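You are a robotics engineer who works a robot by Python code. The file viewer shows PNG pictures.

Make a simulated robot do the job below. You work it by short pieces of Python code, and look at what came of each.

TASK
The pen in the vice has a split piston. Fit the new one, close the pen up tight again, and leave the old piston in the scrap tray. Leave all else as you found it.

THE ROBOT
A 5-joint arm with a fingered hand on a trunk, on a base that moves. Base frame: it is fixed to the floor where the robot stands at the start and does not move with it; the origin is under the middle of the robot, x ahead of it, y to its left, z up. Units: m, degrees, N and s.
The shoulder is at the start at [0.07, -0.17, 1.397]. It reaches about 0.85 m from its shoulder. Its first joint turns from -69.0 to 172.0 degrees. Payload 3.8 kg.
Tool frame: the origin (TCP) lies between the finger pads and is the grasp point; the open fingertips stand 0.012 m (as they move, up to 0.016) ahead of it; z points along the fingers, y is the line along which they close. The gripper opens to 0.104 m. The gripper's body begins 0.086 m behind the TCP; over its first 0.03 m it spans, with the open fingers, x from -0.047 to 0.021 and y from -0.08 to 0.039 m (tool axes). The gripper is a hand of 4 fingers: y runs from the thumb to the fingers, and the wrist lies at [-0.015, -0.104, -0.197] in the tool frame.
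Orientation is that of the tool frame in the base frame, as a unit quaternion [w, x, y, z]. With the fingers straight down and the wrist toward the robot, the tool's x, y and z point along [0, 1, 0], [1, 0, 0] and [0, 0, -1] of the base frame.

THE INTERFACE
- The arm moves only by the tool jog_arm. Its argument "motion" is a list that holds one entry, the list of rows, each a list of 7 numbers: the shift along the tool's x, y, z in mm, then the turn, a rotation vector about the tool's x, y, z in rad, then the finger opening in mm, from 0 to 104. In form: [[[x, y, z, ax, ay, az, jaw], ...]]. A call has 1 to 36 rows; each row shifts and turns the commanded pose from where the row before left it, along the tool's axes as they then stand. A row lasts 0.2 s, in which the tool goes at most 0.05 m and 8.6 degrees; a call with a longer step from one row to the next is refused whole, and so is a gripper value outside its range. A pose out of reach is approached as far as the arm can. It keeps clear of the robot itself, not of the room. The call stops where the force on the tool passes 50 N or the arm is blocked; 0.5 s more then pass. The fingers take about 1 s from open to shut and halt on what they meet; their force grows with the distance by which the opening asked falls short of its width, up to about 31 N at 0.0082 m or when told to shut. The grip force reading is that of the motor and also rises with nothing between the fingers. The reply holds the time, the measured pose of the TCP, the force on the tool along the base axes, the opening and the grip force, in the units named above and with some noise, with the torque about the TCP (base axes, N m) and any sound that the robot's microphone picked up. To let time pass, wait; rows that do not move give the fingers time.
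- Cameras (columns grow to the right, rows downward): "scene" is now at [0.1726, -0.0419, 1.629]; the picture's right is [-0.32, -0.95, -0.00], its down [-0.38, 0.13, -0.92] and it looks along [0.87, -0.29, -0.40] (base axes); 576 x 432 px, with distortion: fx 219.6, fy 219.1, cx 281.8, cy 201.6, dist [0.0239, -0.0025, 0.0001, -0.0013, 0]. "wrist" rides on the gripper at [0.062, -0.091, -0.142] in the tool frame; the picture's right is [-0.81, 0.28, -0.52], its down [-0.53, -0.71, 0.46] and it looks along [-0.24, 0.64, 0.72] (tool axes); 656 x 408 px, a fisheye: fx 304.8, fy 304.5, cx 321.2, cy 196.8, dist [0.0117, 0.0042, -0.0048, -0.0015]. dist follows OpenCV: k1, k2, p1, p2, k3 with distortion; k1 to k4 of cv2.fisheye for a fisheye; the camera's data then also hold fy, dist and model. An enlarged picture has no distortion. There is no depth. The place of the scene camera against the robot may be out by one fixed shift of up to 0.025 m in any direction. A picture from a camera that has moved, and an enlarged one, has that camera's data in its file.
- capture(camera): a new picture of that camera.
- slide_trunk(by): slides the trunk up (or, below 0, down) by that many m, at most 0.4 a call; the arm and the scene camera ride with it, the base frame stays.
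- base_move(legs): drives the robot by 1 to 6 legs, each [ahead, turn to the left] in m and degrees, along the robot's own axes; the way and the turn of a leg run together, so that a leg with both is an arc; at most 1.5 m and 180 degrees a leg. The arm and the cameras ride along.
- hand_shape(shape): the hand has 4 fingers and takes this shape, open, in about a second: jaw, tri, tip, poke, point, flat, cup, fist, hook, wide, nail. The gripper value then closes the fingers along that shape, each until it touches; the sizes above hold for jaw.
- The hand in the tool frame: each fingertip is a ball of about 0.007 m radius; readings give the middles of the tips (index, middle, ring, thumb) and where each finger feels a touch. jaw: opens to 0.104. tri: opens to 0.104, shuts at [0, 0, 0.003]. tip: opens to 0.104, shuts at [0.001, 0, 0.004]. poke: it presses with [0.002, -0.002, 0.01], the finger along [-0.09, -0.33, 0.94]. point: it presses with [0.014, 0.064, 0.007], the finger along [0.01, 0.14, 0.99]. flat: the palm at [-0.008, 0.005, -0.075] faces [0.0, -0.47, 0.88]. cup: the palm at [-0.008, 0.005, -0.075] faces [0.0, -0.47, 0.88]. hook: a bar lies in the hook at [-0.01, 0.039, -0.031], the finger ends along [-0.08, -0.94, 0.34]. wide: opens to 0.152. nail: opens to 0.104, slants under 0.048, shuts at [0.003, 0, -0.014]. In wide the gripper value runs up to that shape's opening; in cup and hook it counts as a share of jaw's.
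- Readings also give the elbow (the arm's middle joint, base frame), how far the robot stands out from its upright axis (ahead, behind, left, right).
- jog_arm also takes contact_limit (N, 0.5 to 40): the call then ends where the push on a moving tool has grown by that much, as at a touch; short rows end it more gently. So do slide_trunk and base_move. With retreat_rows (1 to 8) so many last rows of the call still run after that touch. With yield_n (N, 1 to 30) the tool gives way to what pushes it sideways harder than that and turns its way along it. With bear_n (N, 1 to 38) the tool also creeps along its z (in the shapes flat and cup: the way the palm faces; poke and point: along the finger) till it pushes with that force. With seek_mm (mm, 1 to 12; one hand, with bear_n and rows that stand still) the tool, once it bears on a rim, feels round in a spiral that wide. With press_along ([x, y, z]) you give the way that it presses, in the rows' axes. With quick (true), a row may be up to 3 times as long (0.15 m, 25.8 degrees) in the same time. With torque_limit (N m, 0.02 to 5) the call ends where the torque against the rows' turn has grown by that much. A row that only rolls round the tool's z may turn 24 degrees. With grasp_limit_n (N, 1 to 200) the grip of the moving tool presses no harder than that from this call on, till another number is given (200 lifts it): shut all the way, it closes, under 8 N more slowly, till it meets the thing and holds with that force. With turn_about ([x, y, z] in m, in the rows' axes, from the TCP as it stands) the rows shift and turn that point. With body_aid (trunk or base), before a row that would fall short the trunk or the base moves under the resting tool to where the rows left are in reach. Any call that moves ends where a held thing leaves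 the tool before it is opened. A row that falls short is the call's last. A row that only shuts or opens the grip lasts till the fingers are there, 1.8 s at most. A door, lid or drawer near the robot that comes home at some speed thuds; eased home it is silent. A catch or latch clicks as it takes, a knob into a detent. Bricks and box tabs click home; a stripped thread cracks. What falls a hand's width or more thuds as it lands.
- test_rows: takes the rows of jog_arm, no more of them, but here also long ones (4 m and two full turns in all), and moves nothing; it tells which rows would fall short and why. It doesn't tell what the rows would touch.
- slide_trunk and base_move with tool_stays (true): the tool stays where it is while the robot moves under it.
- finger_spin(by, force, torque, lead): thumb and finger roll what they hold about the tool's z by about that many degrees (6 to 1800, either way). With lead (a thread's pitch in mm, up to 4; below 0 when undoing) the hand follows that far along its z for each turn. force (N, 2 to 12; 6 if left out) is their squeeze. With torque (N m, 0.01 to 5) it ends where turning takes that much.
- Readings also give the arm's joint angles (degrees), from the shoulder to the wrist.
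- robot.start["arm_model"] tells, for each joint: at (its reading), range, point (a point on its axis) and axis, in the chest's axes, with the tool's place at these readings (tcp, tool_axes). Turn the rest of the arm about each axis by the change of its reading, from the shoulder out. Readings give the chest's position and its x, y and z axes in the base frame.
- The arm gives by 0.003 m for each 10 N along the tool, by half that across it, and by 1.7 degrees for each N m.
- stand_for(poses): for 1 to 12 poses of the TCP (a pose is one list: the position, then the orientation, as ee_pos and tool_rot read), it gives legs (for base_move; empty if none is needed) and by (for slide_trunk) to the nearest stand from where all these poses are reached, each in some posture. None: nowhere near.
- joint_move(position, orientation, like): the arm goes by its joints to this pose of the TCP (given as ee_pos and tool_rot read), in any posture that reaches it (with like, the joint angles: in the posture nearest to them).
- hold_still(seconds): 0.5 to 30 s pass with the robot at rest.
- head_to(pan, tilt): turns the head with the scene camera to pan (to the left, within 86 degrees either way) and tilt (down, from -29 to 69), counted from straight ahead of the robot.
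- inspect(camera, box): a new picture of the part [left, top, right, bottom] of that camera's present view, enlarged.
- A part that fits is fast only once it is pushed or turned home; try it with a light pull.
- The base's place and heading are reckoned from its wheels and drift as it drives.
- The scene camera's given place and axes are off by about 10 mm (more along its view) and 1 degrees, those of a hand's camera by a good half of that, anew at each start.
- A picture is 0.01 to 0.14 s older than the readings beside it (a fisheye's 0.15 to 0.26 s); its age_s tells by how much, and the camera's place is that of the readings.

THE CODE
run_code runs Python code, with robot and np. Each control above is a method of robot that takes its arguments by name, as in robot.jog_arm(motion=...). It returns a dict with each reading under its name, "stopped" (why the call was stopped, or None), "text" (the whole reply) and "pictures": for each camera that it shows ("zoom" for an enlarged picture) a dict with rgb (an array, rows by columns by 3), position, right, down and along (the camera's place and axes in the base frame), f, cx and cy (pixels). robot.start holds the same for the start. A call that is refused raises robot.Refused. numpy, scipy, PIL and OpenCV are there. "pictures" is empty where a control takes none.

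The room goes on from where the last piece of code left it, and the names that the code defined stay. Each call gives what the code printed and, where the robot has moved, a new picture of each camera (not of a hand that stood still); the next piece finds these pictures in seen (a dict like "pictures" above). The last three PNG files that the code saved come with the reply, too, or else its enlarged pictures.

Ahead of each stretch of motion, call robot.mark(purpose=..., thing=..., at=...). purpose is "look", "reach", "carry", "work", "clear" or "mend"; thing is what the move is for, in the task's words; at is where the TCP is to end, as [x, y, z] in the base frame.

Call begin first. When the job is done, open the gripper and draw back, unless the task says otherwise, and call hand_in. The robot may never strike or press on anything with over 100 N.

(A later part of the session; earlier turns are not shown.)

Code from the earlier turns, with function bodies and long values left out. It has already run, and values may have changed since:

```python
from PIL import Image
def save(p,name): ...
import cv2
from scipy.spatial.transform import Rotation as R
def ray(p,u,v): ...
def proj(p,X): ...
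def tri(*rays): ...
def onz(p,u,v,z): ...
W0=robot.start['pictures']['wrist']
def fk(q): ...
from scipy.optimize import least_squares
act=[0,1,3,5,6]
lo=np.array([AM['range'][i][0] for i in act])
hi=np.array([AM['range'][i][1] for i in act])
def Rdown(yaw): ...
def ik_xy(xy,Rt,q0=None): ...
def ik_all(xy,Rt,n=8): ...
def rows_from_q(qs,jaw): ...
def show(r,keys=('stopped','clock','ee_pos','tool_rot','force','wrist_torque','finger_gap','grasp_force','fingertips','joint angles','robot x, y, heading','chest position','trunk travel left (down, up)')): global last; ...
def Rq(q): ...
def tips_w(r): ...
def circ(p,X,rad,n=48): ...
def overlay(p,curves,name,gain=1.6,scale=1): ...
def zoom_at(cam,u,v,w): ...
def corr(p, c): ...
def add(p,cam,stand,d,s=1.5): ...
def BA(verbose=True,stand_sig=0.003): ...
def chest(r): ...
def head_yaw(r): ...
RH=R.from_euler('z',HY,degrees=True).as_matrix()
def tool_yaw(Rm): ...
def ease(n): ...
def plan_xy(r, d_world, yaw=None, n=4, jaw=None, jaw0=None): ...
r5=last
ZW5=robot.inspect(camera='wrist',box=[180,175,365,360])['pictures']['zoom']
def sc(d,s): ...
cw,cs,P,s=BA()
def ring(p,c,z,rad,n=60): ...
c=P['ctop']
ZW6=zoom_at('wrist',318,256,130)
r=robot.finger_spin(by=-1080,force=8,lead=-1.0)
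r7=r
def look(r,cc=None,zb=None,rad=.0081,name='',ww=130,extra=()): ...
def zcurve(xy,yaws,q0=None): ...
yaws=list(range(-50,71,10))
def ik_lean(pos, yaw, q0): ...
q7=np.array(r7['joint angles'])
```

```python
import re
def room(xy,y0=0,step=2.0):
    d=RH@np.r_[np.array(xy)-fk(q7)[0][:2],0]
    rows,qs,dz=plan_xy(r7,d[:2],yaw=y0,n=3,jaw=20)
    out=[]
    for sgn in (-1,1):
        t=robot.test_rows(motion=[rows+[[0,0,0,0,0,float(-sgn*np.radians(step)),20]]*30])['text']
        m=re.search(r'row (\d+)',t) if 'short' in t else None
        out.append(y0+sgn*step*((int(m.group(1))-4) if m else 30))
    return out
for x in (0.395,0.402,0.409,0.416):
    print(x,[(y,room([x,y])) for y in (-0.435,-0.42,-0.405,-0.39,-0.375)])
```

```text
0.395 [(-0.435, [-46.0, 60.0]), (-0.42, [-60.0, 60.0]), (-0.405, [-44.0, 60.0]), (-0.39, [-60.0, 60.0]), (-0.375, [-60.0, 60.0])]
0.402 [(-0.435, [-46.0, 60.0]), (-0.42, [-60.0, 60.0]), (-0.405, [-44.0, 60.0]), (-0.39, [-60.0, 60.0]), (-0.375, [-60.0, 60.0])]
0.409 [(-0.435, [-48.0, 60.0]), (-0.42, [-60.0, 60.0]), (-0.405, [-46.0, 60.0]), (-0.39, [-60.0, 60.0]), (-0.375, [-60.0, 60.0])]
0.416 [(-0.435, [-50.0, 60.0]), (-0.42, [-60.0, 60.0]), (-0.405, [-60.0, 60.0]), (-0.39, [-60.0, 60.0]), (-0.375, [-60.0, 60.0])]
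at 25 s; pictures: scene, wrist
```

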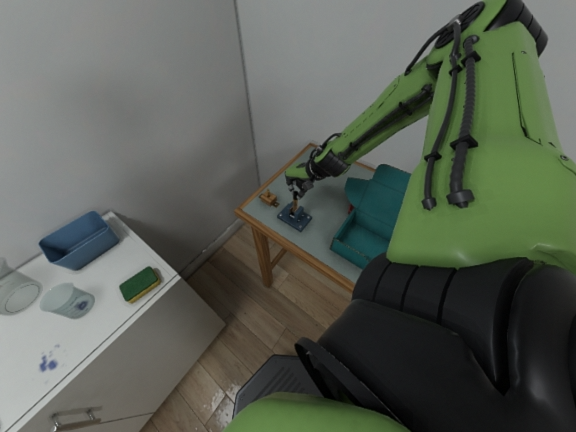

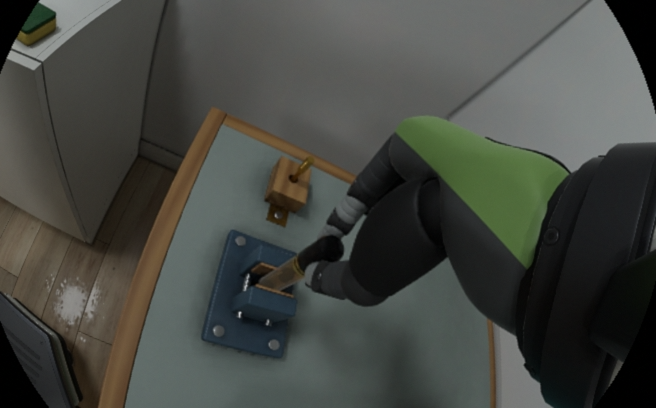

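```python
def room(xy,y0=0,A=60):
    d=RH@np.r_[np.array(xy)-fk(q7)[0][:2],0]
    rows,qs,dz=plan_xy(r7,d[:2],yaw=y0,n=3,jaw=20)
    out=[]
    for sgn in (-1,1):
        t=robot.test_rows(motion=[rows+[[0,0,0,0,0,float(-sgn*np.radians(A)),20]]])['text']
        m=re.search(r'short by ([\d.]+) m and ([\d.]+) deg',t)
        out.append(y0+sgn*(A-float(m.group(2))) if m else sgn*99)
    return out
print(room([0.458,-0.415]))
for x in (0.395,0.402,0.409,0.416):
    print(x,[(y,room([x,y])) for y in (-0.435,-0.42,-0.405,-0.39,-0.375)])
```

```text
[-4.0, 3.0]
0.395 [(-0.435, [-28.0, 17.0]), (-0.42, [-11.0, 23.0]), (-0.405, [-8.0, 28.0]), (-0.39, [-8.0, 11.0]), (-0.375, [-23.0, 6.0])]
0.402 [(-0.435, [-25.0, 17.0]), (-0.42, [-25.0, 20.0]), (-0.405, [-23.0, 25.0]), (-0.39, [-21.0, 31.0]), (-0.375, [-20.0, 8.0])]
0.409 [(-0.435, [-20.0, 14.0]), (-0.42, [-20.0, 20.0]), (-0.405, [-20.0, 25.0]), (-0.39, [-17.0, 28.0]), (-0.375, [-17.0, 34.0])]
0.416 [(-0.435, [-17.0, 14.0]), (-0.42, [-17.0, 17.0]), (-0.405, [-17.0, 20.0]), (-0.39, [-14.0, 25.0]), (-0.375, [-14.0, 31.0])]
at 25 s; pictures: scene, wrist
```

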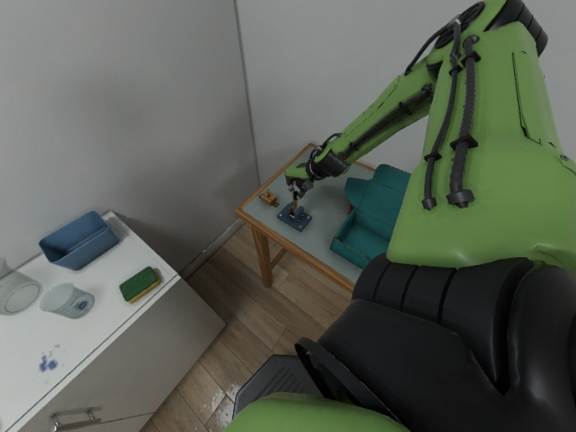

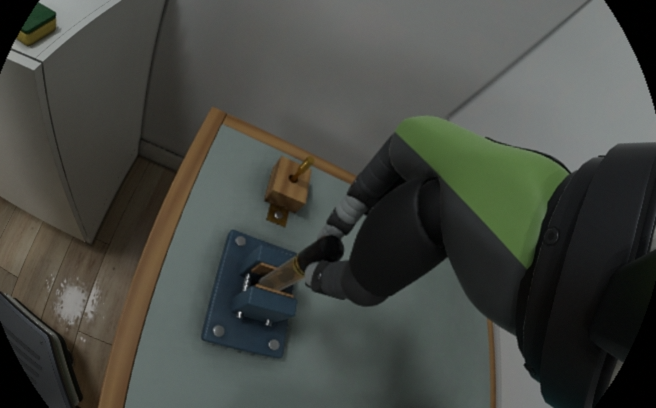

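```python
r=robot.finger_spin(by=-90,force=10); show(r); r8=r
```

```text
clock: 29.8
ee_pos: [1.2946, -0.0537, 0.9754]
tool_rot: [0.0, 0.544, 0.839, 0.0]
force: [-0.6, -0.5, -0.4]
wrist_torque: [0.0, 0.01, 0.02]
finger_gap: 0.0154
grasp_force: 0.2
shape: tip
fingertips: [[0.0062, 0.0153, 0.005], [-0.0075, -0.0031, -0.0521], [-0.0239, -0.0069, -0.0601], [-0.006, -0.0179, 0.0023]]
joint angles: [-53.0, 115.2, 0.0, 106.1, 0.0, -16.1, 115.2]
elbow: [1.0873, -0.2124, 1.412]
trunk travel left (down, up): [-0.799, 0.141]
robot x, y, heading: [0.706, 0.136, 24.2]
stands out: [0.502, 0.272, 0.309, 0.549]
chest position: [0.7051, 0.138, 1.3453]
chest axes: [[0.9128, 0.4084, -0.0001], [-0.4084, 0.9128, 0.0002], [0.0001, -0.0002, 1.0]]
head pan, tilt: [-42.1, 50.1]
fingers rolled: -38.0
strokes: 2
stopped: it turns too hard, or the strokes slip, at about 0.12 N m
at 30 s; pictures: scene, wrist
```

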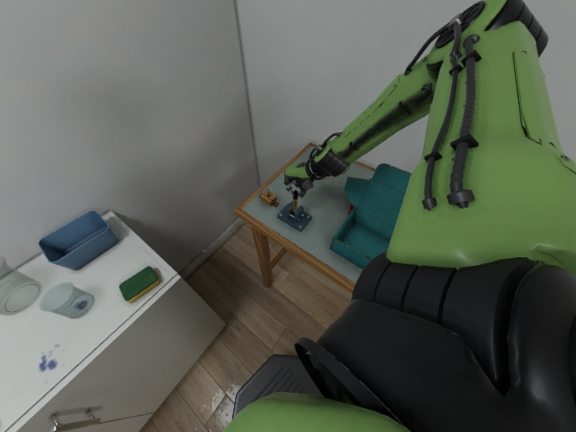

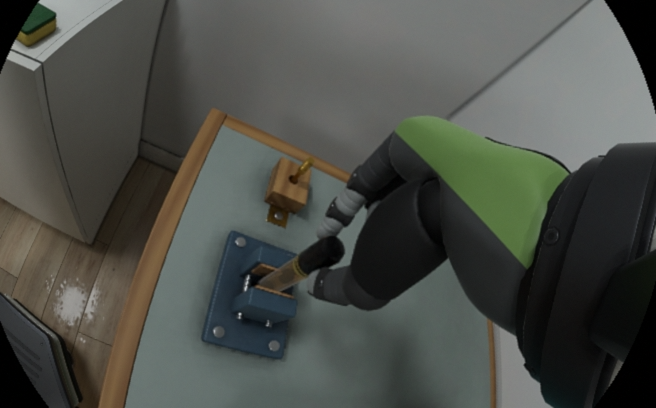

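```python
ZW8,Z8=look(r8)
a=np.concatenate([ZW6['rgb'][160:460,180:500],ZW8['rgb'][160:460,180:500]],1)
Image.fromarray(np.clip(255*(a/255.)**(1/2.2),0,255).astype(np.uint8)).resize((1280,600),Image.BICUBIC).save('c.png')
```

```text
at 30 s; pictures: a.png, b.png, c.png
```

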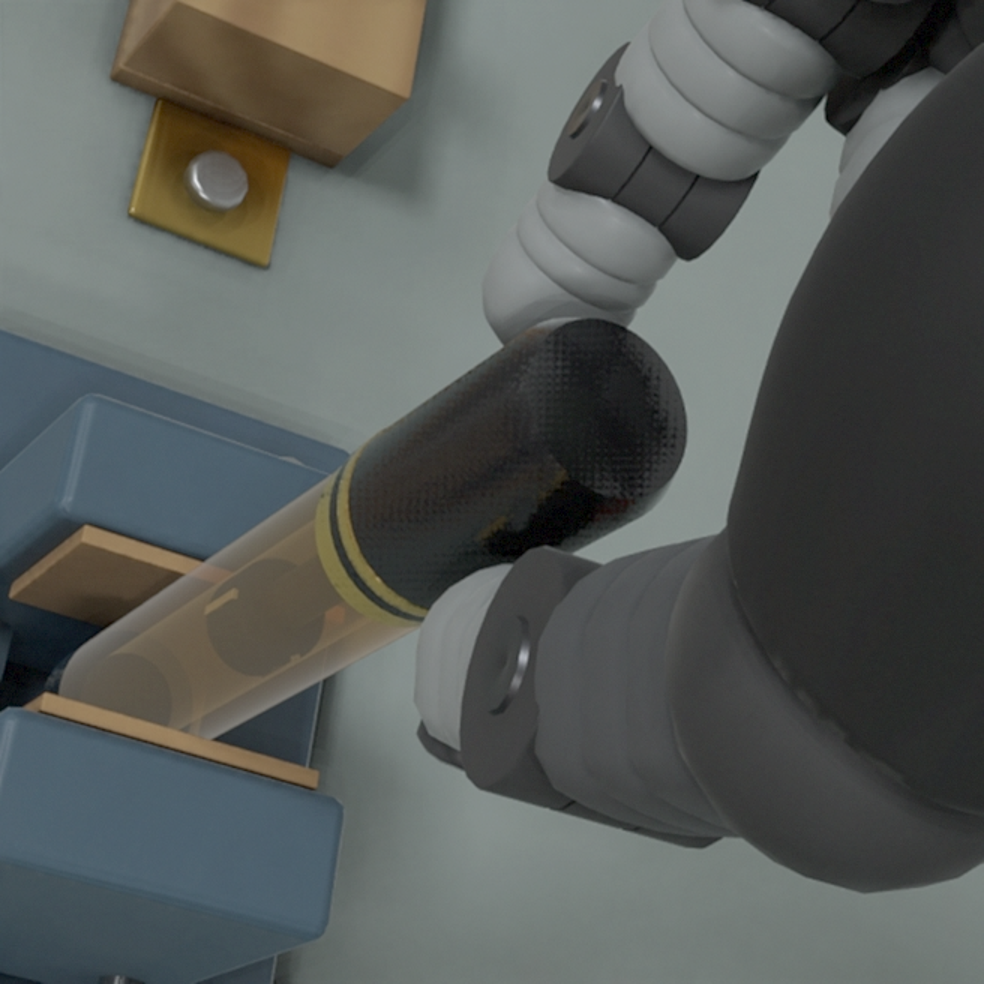

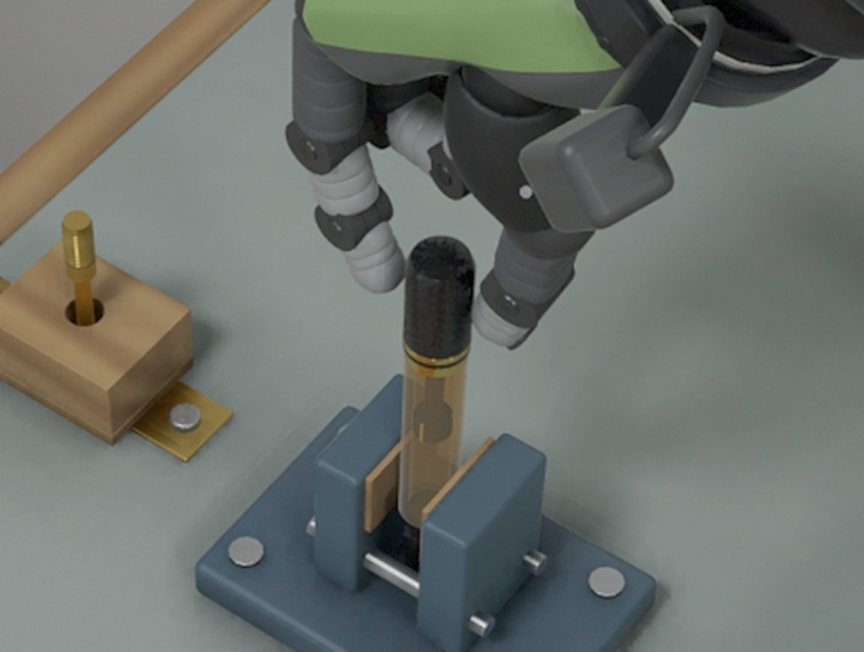

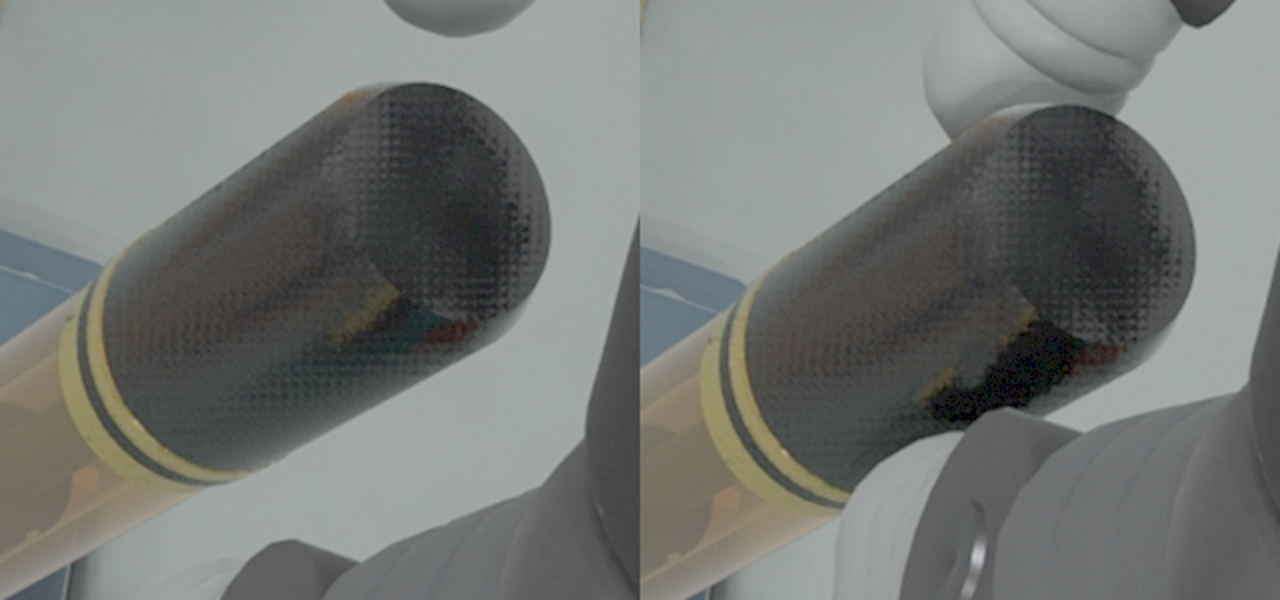

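```python
robot.mark(purpose='mend',thing='end cap of the pen: stand where the wrist can roll',at=[1.294,-0.054,1.015])
r=robot.slide_trunk(by=0.078); print(r['ee_pos'],r['stopped'])
rows,qs,dz=plan_xy(r,(RH@np.array([-0.054,0,0]))[:2],yaw=0,n=5,jaw=38); print(dz,fk(qs[-1])[0])
r=robot.jog_arm(motion=[rows]); print(r['ee_pos'],r['stopped'],r['joint angles'])
r=robot.base_move(legs=[[0.055,0]]); show(r); r9=r
```

```text
[1.2943, -0.0556, 1.0524] None
-0.03502411180164994 [ 0.4045 -0.4167 -0.4065]
[1.2445, -0.077, 1.0186] None [-52.9, 102.6, 0.0, 110.5, 0.0, -20.5, 102.6]
clock: 34.3
ee_pos: [1.2956, -0.0546, 1.0192]
tool_rot: [0.0, 0.544, 0.839, 0.001]
force: [-0.1, 0.6, 0.7]
wrist_torque: [-0.01, 0.02, -0.02]
finger_gap: 0.0366
grasp_force: 0.1
shape: tip
fingertips: [[-0.0001, 0.0259, 0.0043], [-0.0085, -0.0032, -0.0475], [-0.0251, -0.0072, -0.0554], [-0.0001, -0.0275, 0.0032]]
joint angles: [-53.0, 102.7, 0.0, 110.4, 0.0, -20.4, 102.7]
elbow: [1.0922, -0.2355, 1.4438]
trunk travel left (down, up): [-0.877, 0.063]
robot x, y, heading: [0.7537, 0.1574, 24.4]
stands out: [0.454, 0.272, 0.309, 0.57]
chest position: [0.7542, 0.159, 1.4257]
chest axes: [[0.9128, 0.4084, 0.0014], [-0.4084, 0.9128, 0.0001], [-0.0012, -0.0007, 1.0]]
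head pan, tilt: [-42.1, 50.1]
at 34 s; pictures: scene, wrist
```

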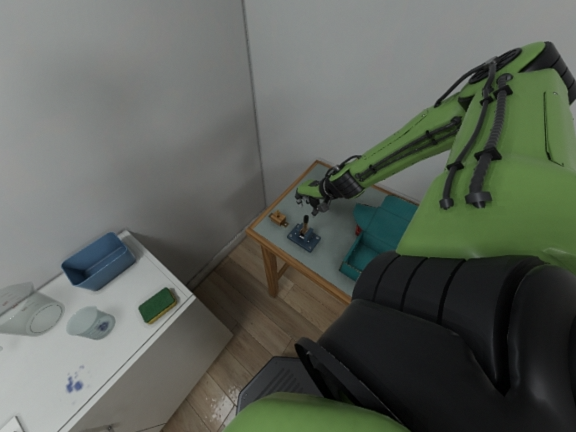

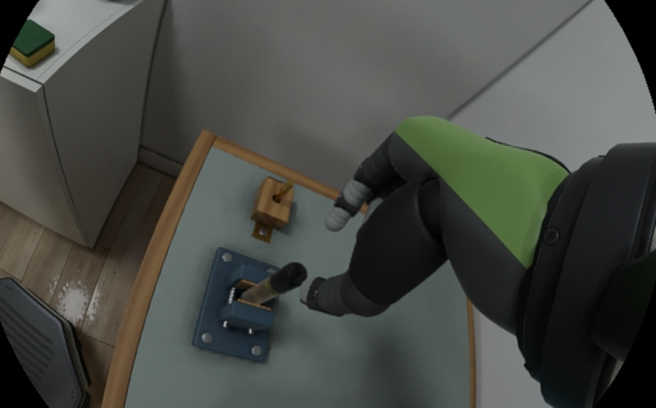

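```python
def detect_screws(Zw,pw,names=('s1','s2','s3','s4','bs'),off=np.zeros(3)):
    out={}
    img=Zw['rgb'].astype(float)
    for n in names:
        X=P[n]+off;uv=proj(pw,X)[0];rad=np.ptp(ring(pw,X,X[2],.0040),axis=0).mean()/2
        if min(uv)<rad*1.6 or max(uv)>img.shape[0]-rad*1.6: continue
        if n=='bs': m=(img[...,2]>0.85*img[...,0])&(img.mean(2)>45)
        else: m=(img[...,0]>0.86*img[...,2])
        m=cv2.morphologyEx(m.astype(np.uint8),cv2.MORPH_OPEN,np.ones((3,3),np.uint8))
        k,lab,st,cen=cv2.connectedComponentsWithStats(m)
        best=None
        for i in range(1,k):
            a=st[i,4]/(np.pi*rad*rad)
            if .6<a<1.9 and np.linalg.norm(cen[i]-uv)<rad*2.0:
                cnt=max(cv2.findContours((lab==i).astype(np.uint8),cv2.RETR_EXTERNAL,cv2.CHAIN_APPROX_NONE)[0],key=len)
                e=cv2.fitEllipse(cv2.convexHull(cnt)) if len(cv2.convexHull(cnt))>5 else None
                if e is not None and st[i,4]/(np.pi*e[1][0]*e[1][1]/4)>.85: best=np.array(e[0])
        if best is not None: out[n]=best
    return out
def locate(r=None,box=None,draw='c.png'):
    W=robot.capture(camera='wrist')['pictures']['wrist']
    uv=proj(corr(W,cw),np.array([P[k] for k in('s1','s2','s3','s4','bs')]))
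    lo_,hi_=uv.min(0)-14,uv.max(0)+14;w=max(hi_-lo_);m=(lo_+hi_)/2
    m[1]=min(m[1],408-w/2)
    Zw=zoom_at('wrist',*m,w);pw=corr(Zw,cw)
    d=detect_screws(Zw,pw)
    def f(x):
        q=dict(pw);q['position']=pw['position']+x
        return np.concatenate([proj(q,P[k])[0]-v for k,v in d.items()]+[[x[2]/.001]])
    s=least_squares(f,np.zeros(3),x_scale=.001)
    if draw: overlay(Zw,[v for v in d.values()],draw)
    # TCP that this picture's camera pose stands for
    A=np.stack([Zw['right'],Zw['down'],Zw['along']],1)
    tcp=Zw['position']+A@CAM2TCP
    return tcp+s.x,s.x,{k:np.round(s.fun[2*i:2*i+2],1) for i,k in enumerate(d)}
A0=np.stack([W0['right'],W0['down'],W0['along']],1);CAM2TCP=np.linalg.solve(A0,np.array(robot.start['ee_pos'])-W0['position']);print(CAM2TCP)
print(locate(r9)); print(r9['ee_pos'])
for Zx,rx in((ZW5,r5),):
    print(detect_screws(Zx,corr(Zx,cw)))
```

```text
[0.0012 0.0333 0.1771]
(array([ 1.2958, -0.0536,  1.018 ]), array([ 0.0029,  0.0009, -0.001 ]), {'s1': array([ 0.3, -0.2]), 's2': array([ 0.4, -0.3]), 's3': array([-0.3,  0.1]), 'bs': array([-0.7,  0.6])})
[1.2956, -0.0546, 1.0192]
{'s1': array([201.3367, 271.199 ]), 's2': array([113.2046, 540.653 ]), 's3': array([274.183 , 571.1062]), 'bs': array([314.5276, 191.7378])}
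at 34 s; pictures: c.png
```

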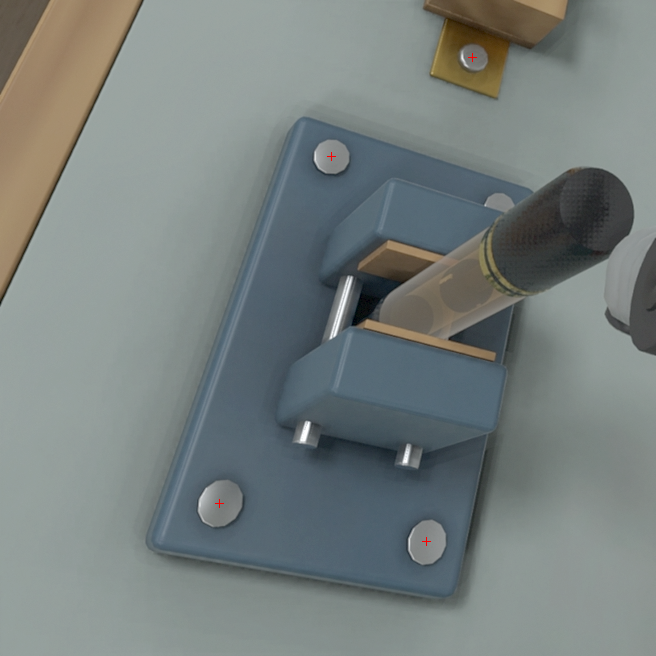

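```python
for i in range(4):
    t,o,e=locate(draw=None);print(t,o)
cc=robot.capture(camera='wrist');print(cc['text'])
def loc_pic(Zw):
    pw=corr(Zw,cw);d=detect_screws(Zw,pw)
    def f(x):
        q=dict(pw);q['position']=pw['position']+x
        return np.concatenate([proj(q,P[k])[0]-v for k,v in d.items()]+[[x[2]/.001]])
    s=least_squares(f,np.zeros(3),x_scale=.001)
    A=np.stack([Zw['right'],Zw['down'],Zw['along']],1)
    return Zw['position']+A@CAM2TCP+s.x,s.x
print('r5',loc_pic(ZW5),r5['ee_pos'])
```

```text
[ 1.2957 -0.0536  1.0181] [ 0.0029  0.0009 -0.001 ]
[ 1.2958 -0.0536  1.018 ] [ 0.0029  0.0009 -0.001 ]
[ 1.2958 -0.0537  1.018 ] [ 0.0029  0.0009 -0.001 ]
[ 1.2957 -0.0536  1.018 ] [ 0.0029  0.0009 -0.001 ]
taken
r5 (array([ 1.2926, -0.0553,  1.0408]), array([0.    , 0.    , 0.0002])) [1.2937, -0.0547, 1.0407]
at 34 s; pictures: 170_zoom.png, 172_zoom.png, 174_zoom.png
```

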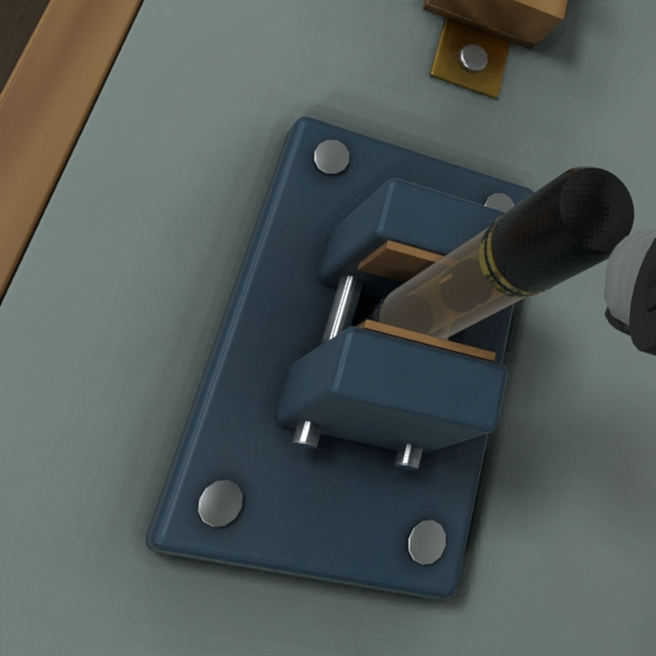

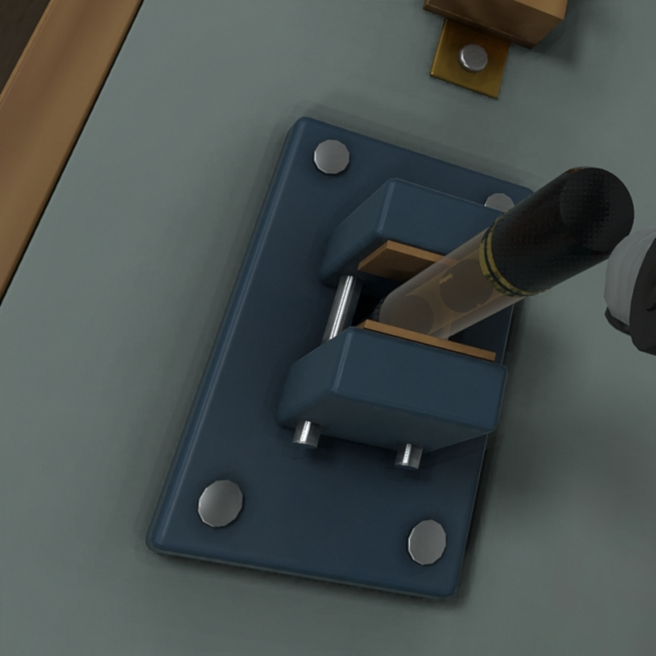

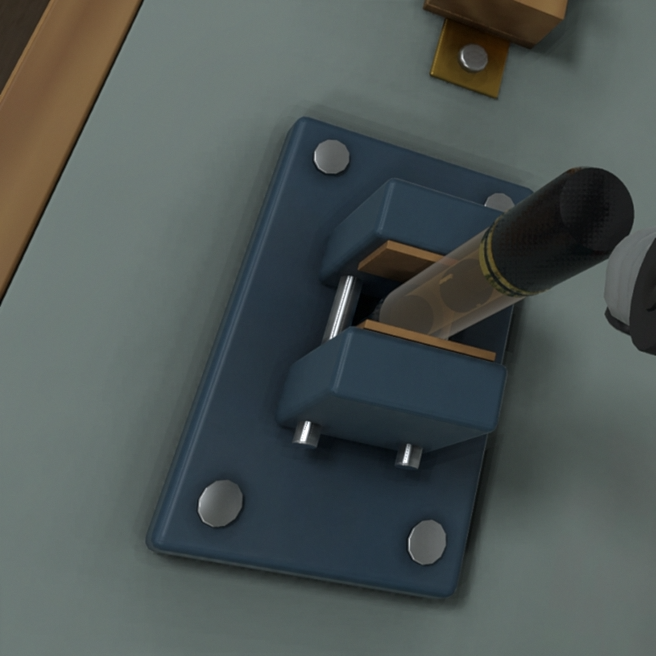

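```python
robot.mark(purpose='reach',thing='end cap of the pen',at=[1.294,-0.054,0.975])
rows,qs,dz=plan_xy(r9,[-0.0017,-0.0003],n=1,jaw=34);print(rows,dz)
r=robot.jog_arm(motion=[rows])
r=robot.slide_trunk(by=0.9745-(1.018+dz),contact_limit=4); print(r['ee_pos'],r['stopped'])
print(locate(draw='c.png')); r10=r
ZW10,Z10=look(r,extra=[(c,c[2]-.032,.0082)])
```

```text
[[0.4204526655943274, -1.6742818395166654, 0.9931299625225672, 9.554965389522307e-15, 2.5457574580446456e-15, -3.988339262623509e-15, 34.0]] -0.0009931299230537816
[1.2936, -0.0547, 0.9741] None
(array([ 1.2928, -0.0556,  0.9756]), array([-0.0002, -0.0017,  0.0019]), {'s1': array([ 0.4, -0.8]), 's2': array([-0.3,  0.1]), 's3': array([-0.2,  0.7]), 'bs': array([ 0.6, -0.4])})
at 38 s; pictures: scene, wrist, c.png, a.png, b.png
```

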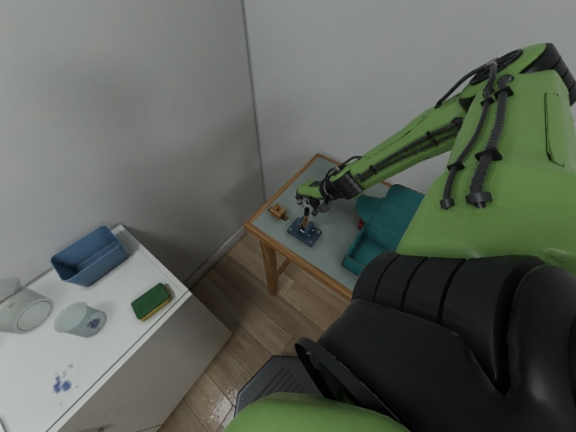

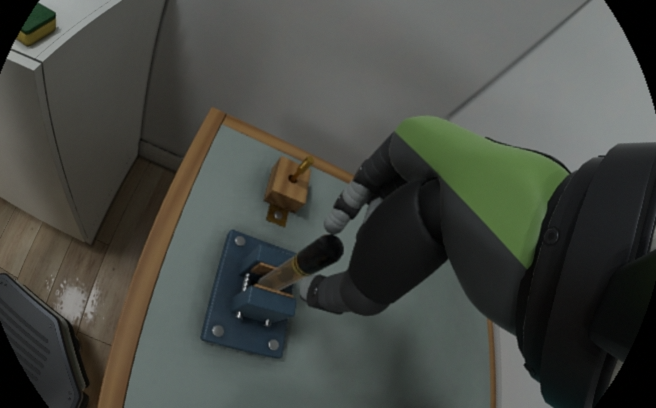

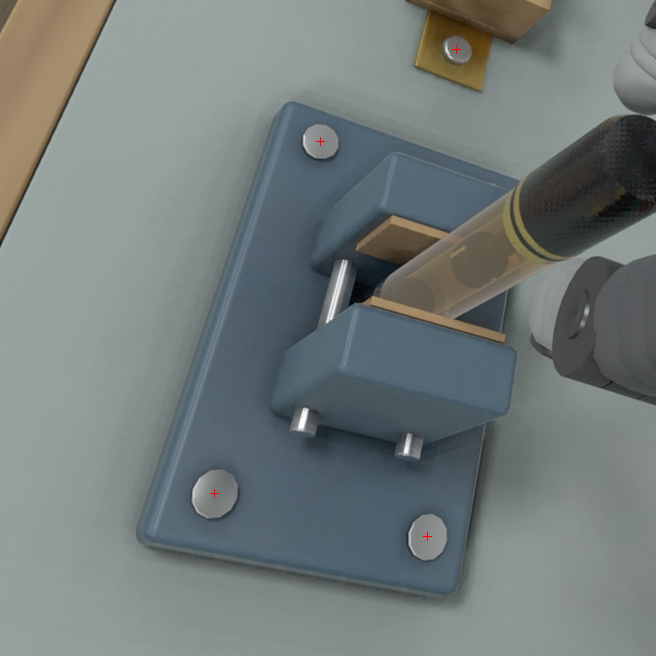

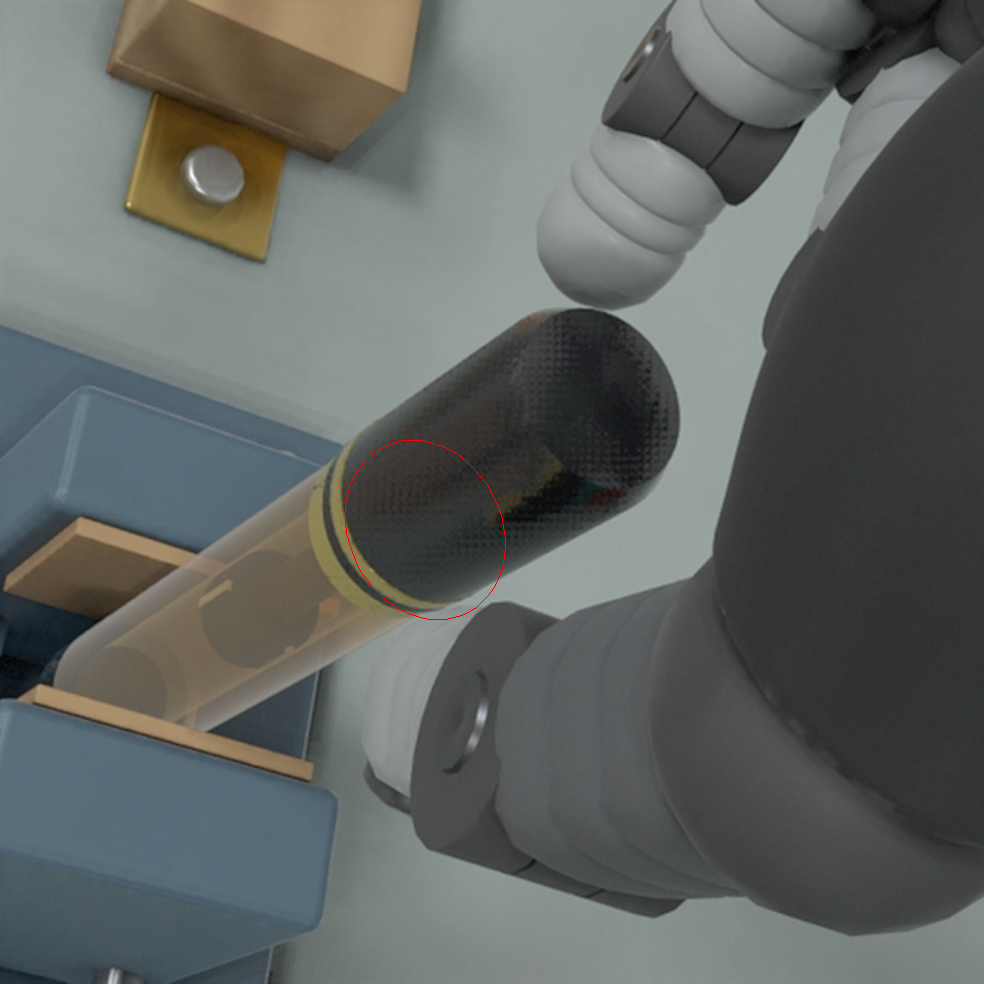

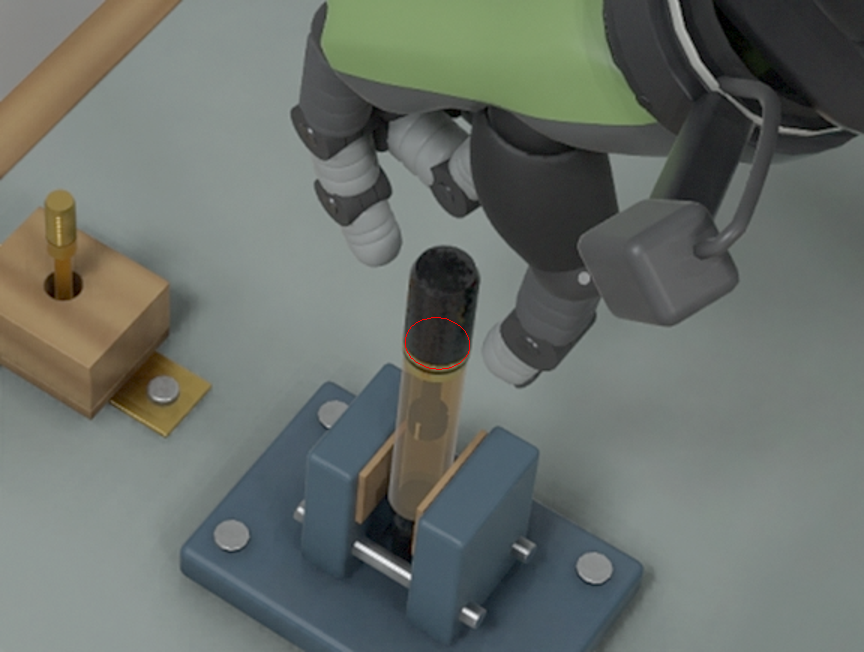

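```python
robot.mark(purpose='work',thing='end cap of the pen',at=[1.294,-0.054,0.978])
r=robot.finger_spin(by=-1080,force=8,lead=-1.0); show(r); r11=r
ZW11,Z11=look(r)
```

```text
clock: 41.9
ee_pos: [1.2935, -0.0551, 0.974]
tool_rot: [0.0, 0.544, 0.839, 0.0]
force: [0.3, -0.9, -0.4]
mean force: [0.08, -0.67, 0.26]
wrist_torque: [-0.01, 0.0, 0.0]
finger_gap: 0.0128
grasp_force: 7.4
shape: tip
fingertips: [[0.0005, 0.0106, 0.0037], [-0.0074, -0.0021, -0.0588], [-0.025, -0.0052, -0.0653], [-0.0004, -0.0161, 0.0033]]
touch: [[0.002, 0.0068, 0.0035], -, -, [0.001, -0.0121, 0.003]]
joint angles: [-53.0, 102.3, 0.0, 110.5, 0.0, -20.5, 102.3]
elbow: [1.092, -0.24, 1.4022]
trunk travel left (down, up): [-0.834, 0.106]
robot x, y, heading: [0.7537, 0.1574, 24.4]
stands out: [0.447, 0.272, 0.309, 0.571]
chest position: [0.7554, 0.1608, 1.3811]
chest axes: [[0.9129, 0.4083, 0.0001], [-0.4083, 0.9129, 0.0005], [0.0001, -0.0005, 1.0]]
head pan, tilt: [-42.1, 50.1]
fingers rolled: 0.0
strokes: 0
stopped: the wrist has no room to roll
at 42 s; pictures: scene, wrist, a.png, b.png
```

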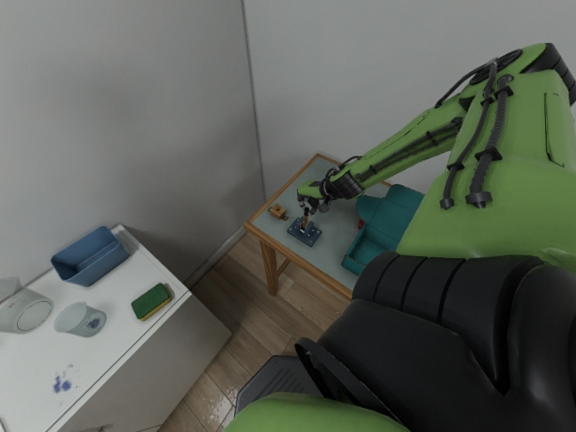

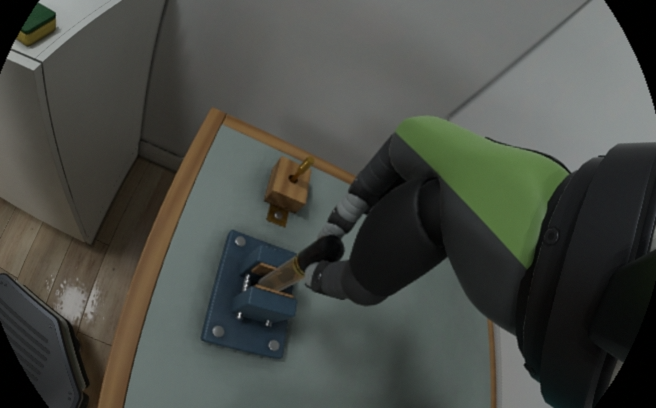

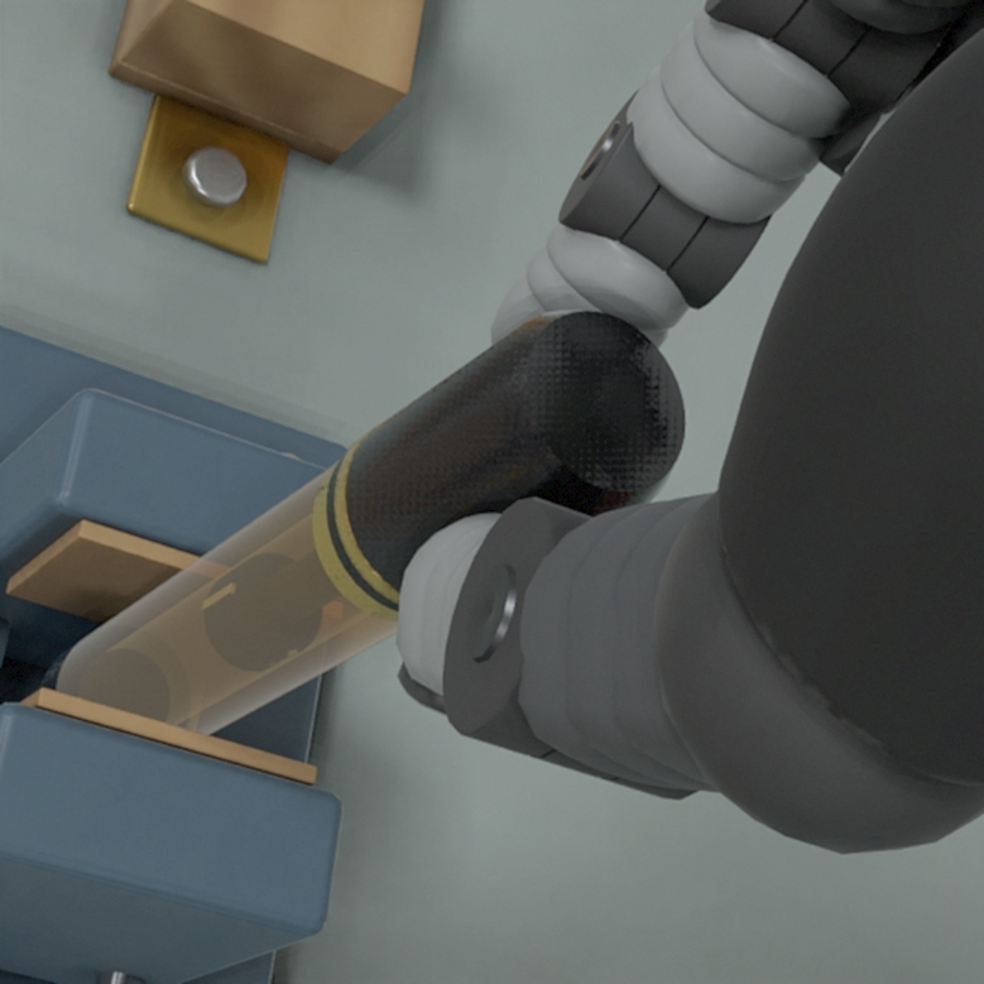

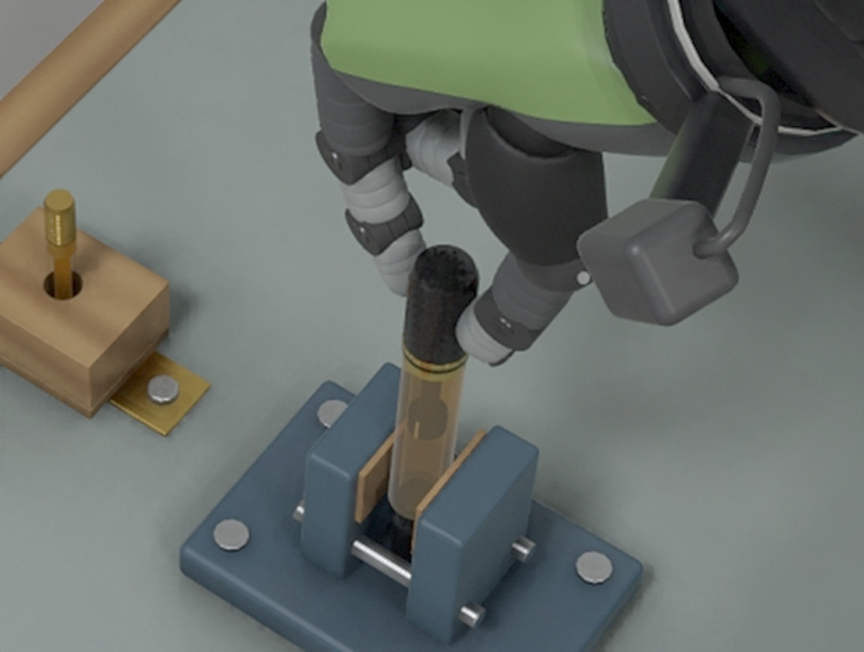

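```python
def plan_turn(r,dyaw,off=(0.001,-0.0025),n=20,jaw=0,lin=True):
    q0=np.array(r['joint angles'],float);p0,R0,_=fk(q0);y0=tool_yaw(R0)
    q0=ik_xy(p0[:2],Rdown(y0),q0)[0];p0=fk(q0)[0]
    o=np.r_[off,0];cen=p0+Rdown(y0)@o
    qs=[q0]
    for t in (np.linspace(0,1,n+1) if lin else ease(n))[1:]:
        Rt=Rdown(y0+dyaw*t);q,z,err=ik_xy((cen-Rt@o)[:2],Rt,qs[-1]);assert err<2e-3;qs.append(q)
    zs=np.array([fk(q)[0][2] for q in qs])-p0[2]
    return rows_from_q(qs,jaw),qs,zs
rows,qs,zs=plan_turn(r11,22,n=18);print(zs*1000)
rows=[[0,0,0,0,0,0,0]]+rows+[[0,0,0,0,0,0,0]]*2
r=robot.jog_arm(motion=[rows],grasp_limit_n=25,torque_limit=0.2); show(r); r12=r
```

```text
[ 0.     -0.1722 -0.3211 -0.4426 -0.5331 -0.5899 -0.6103 -0.5923 -0.5341
 -0.4345 -0.2923 -0.1067  0.1228  0.3966  0.7149  1.0777  1.4848  1.936
  2.4308]
clock: 46.2
ee_pos: [1.2934, -0.0555, 0.9754]
tool_rot: [0.002, 0.375, 0.927, 0.0]
force: [2.6, -1.0, -4.7]
mean force: [3.21, -1.54, -5.21]
wrist_torque: [0.04, -0.02, -0.04]
finger_gap: 0.0082
grasp_force: 24.8
shape: tip
fingertips: [[0.0005, 0.0106, 0.0037], [-0.0074, -0.0021, -0.0588], [-0.0253, -0.0034, -0.0655], [0.0007, -0.0135, 0.0028]]
touch: [[0.001, 0.0064, 0.0043], -, -, [0.0015, -0.01, 0.0028]]
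joint angles: [-52.2, 101.8, 0.0, 103.1, 0.0, -0.1, 84.3]
elbow: [1.0912, -0.2392, 1.4028]
joints allow a turn about the tool's z of: [0.0, 0.0]
trunk travel left (down, up): [-0.834, 0.106]
robot x, y, heading: [0.7537, 0.1574, 24.4]
stands out: [0.452, 0.272, 0.309, 0.569]
chest position: [0.757, 0.1589, 1.3814]
chest axes: [[0.9128, 0.4083, -0.0009], [-0.4083, 0.9128, 0.0014], [0.0014, -0.0009, 1.0]]
head pan, tilt: [-42.1, 50.1]
at 46 s; pictures: scene, wrist
```

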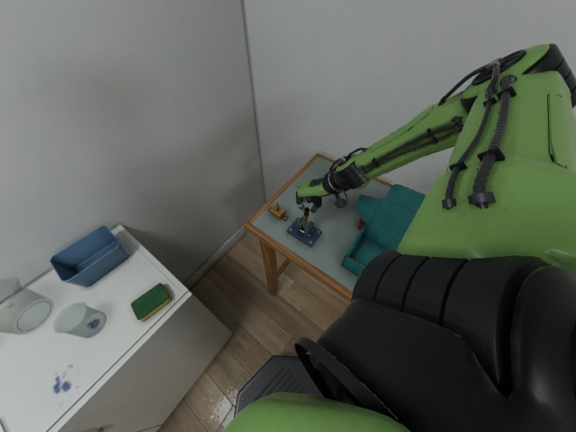

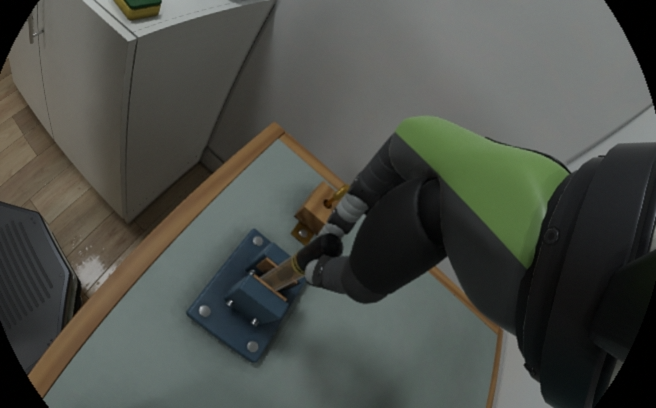

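```python
ZW12=zoom_at('wrist',318,256,130)
r=robot.finger_spin(by=-360,force=5); show(r); r13=r
ZW13,Z13=look(r)
```

```text
clock: 70.6
ee_pos: [1.2924, -0.0532, 0.9775]
tool_rot: [0.001, 0.375, 0.927, 0.0]
force: [0.2, 0.0, -0.1]
wrist_torque: [0.0, -0.02, -0.01]
finger_gap: 0.0185
grasp_force: 0.1
shape: tip
fingertips: [[0.0017, 0.016, 0.004], [-0.0078, -0.0044, -0.052], [-0.0253, -0.0052, -0.0588], [-0.001, -0.0182, 0.0028]]
joint angles: [-52.2, 102.0, 0.0, 103.1, 0.0, 0.0, 84.6]
elbow: [1.0922, -0.2403, 1.4013]
trunk travel left (down, up): [-0.834, 0.106]
robot x, y, heading: [0.7537, 0.1574, 24.4]
stands out: [0.452, 0.272, 0.309, 0.567]
chest position: [0.7546, 0.1597, 1.382]
chest axes: [[0.9128, 0.4083, 0.0], [-0.4083, 0.9128, 0.0003], [0.0001, -0.0003, 1.0]]
head pan, tilt: [-42.1, 50.1]
fingers rolled: -359.0
strokes: 12
at 71 s; pictures: scene, wrist, a.png, b.png
```

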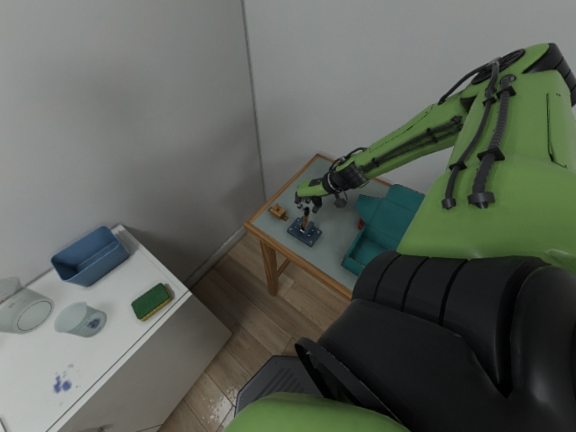

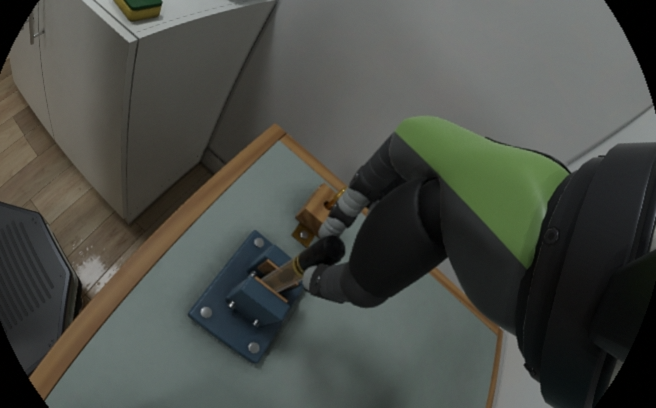

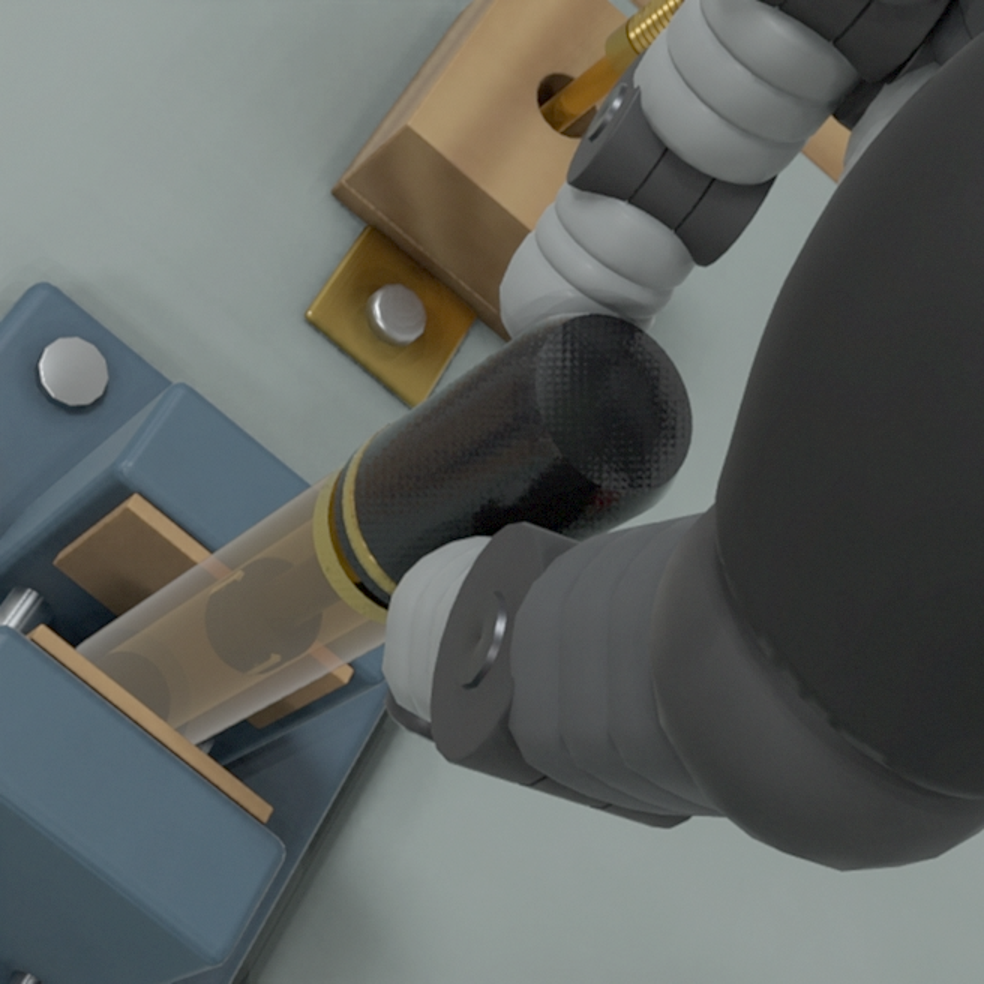

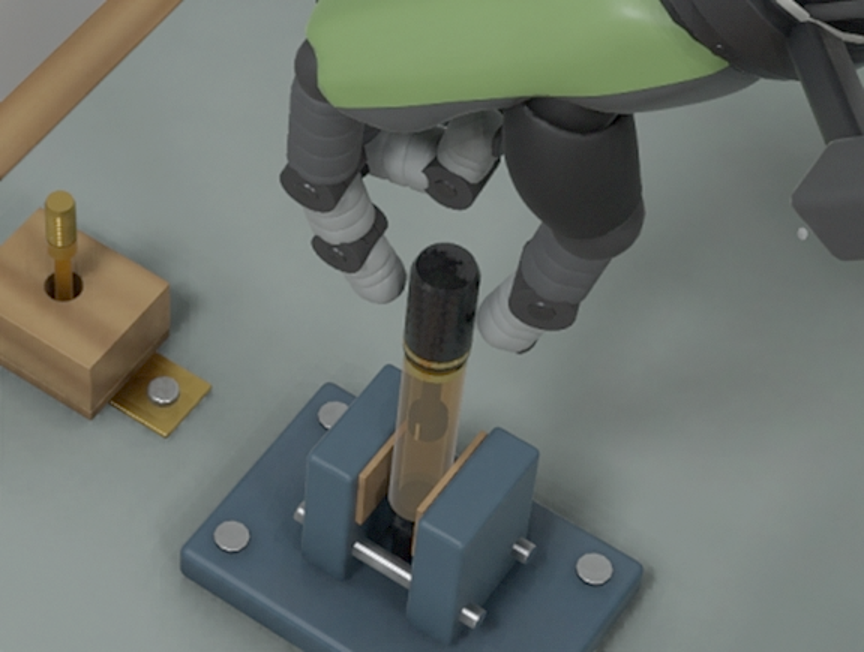

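```python
def crop_cmp(Zs,name='c.png',box=(180,180,480,440),s=2):
    a=np.concatenate([Z['rgb'][box[1]:box[3],box[0]:box[2]] for Z in Zs],1)
    Image.fromarray(np.clip(255*(a/255.)**(1/1.8),0,255).astype(np.uint8)).resize((int(a.shape[1]*s),int(a.shape[0]*s)),Image.BICUBIC).save(name)
r=robot.finger_spin(by=-360,force=5); show(r); r14=r
ZW14,Z14=look(r)
crop_cmp([ZW13,ZW14])
```

```text
clock: 95.0
ee_pos: [1.2924, -0.0532, 0.9776]
tool_rot: [0.001, 0.375, 0.927, 0.0]
force: [-0.3, 0.3, -0.1]
mean force: [-0.29, -0.59, 0.43]
wrist_torque: [-0.01, 0.02, 0.01]
finger_gap: 0.0165
grasp_force: 0.0
shape: tip
fingertips: [[0.0009, 0.0174, 0.0058], [-0.0085, -0.0031, -0.0501], [-0.0249, -0.0058, -0.0579], [-0.001, -0.0207, 0.0037]]
joint angles: [-52.2, 102.0, 0.0, 103.1, 0.0, 0.0, 84.6]
elbow: [1.0922, -0.2403, 1.4013]
trunk travel left (down, up): [-0.834, 0.106]
robot x, y, heading: [0.7537, 0.1574, 24.4]
stands out: [0.452, 0.272, 0.309, 0.567]
chest position: [0.7546, 0.1597, 1.382]
chest axes: [[0.9129, 0.4083, 0.0], [-0.4083, 0.9129, 0.0003], [0.0002, -0.0003, 1.0]]
head pan, tilt: [-42.1, 50.1]
fingers rolled: -361.0
strokes: 11
at 95 s; pictures: scene, wrist, a.png, b.png, c.png
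```

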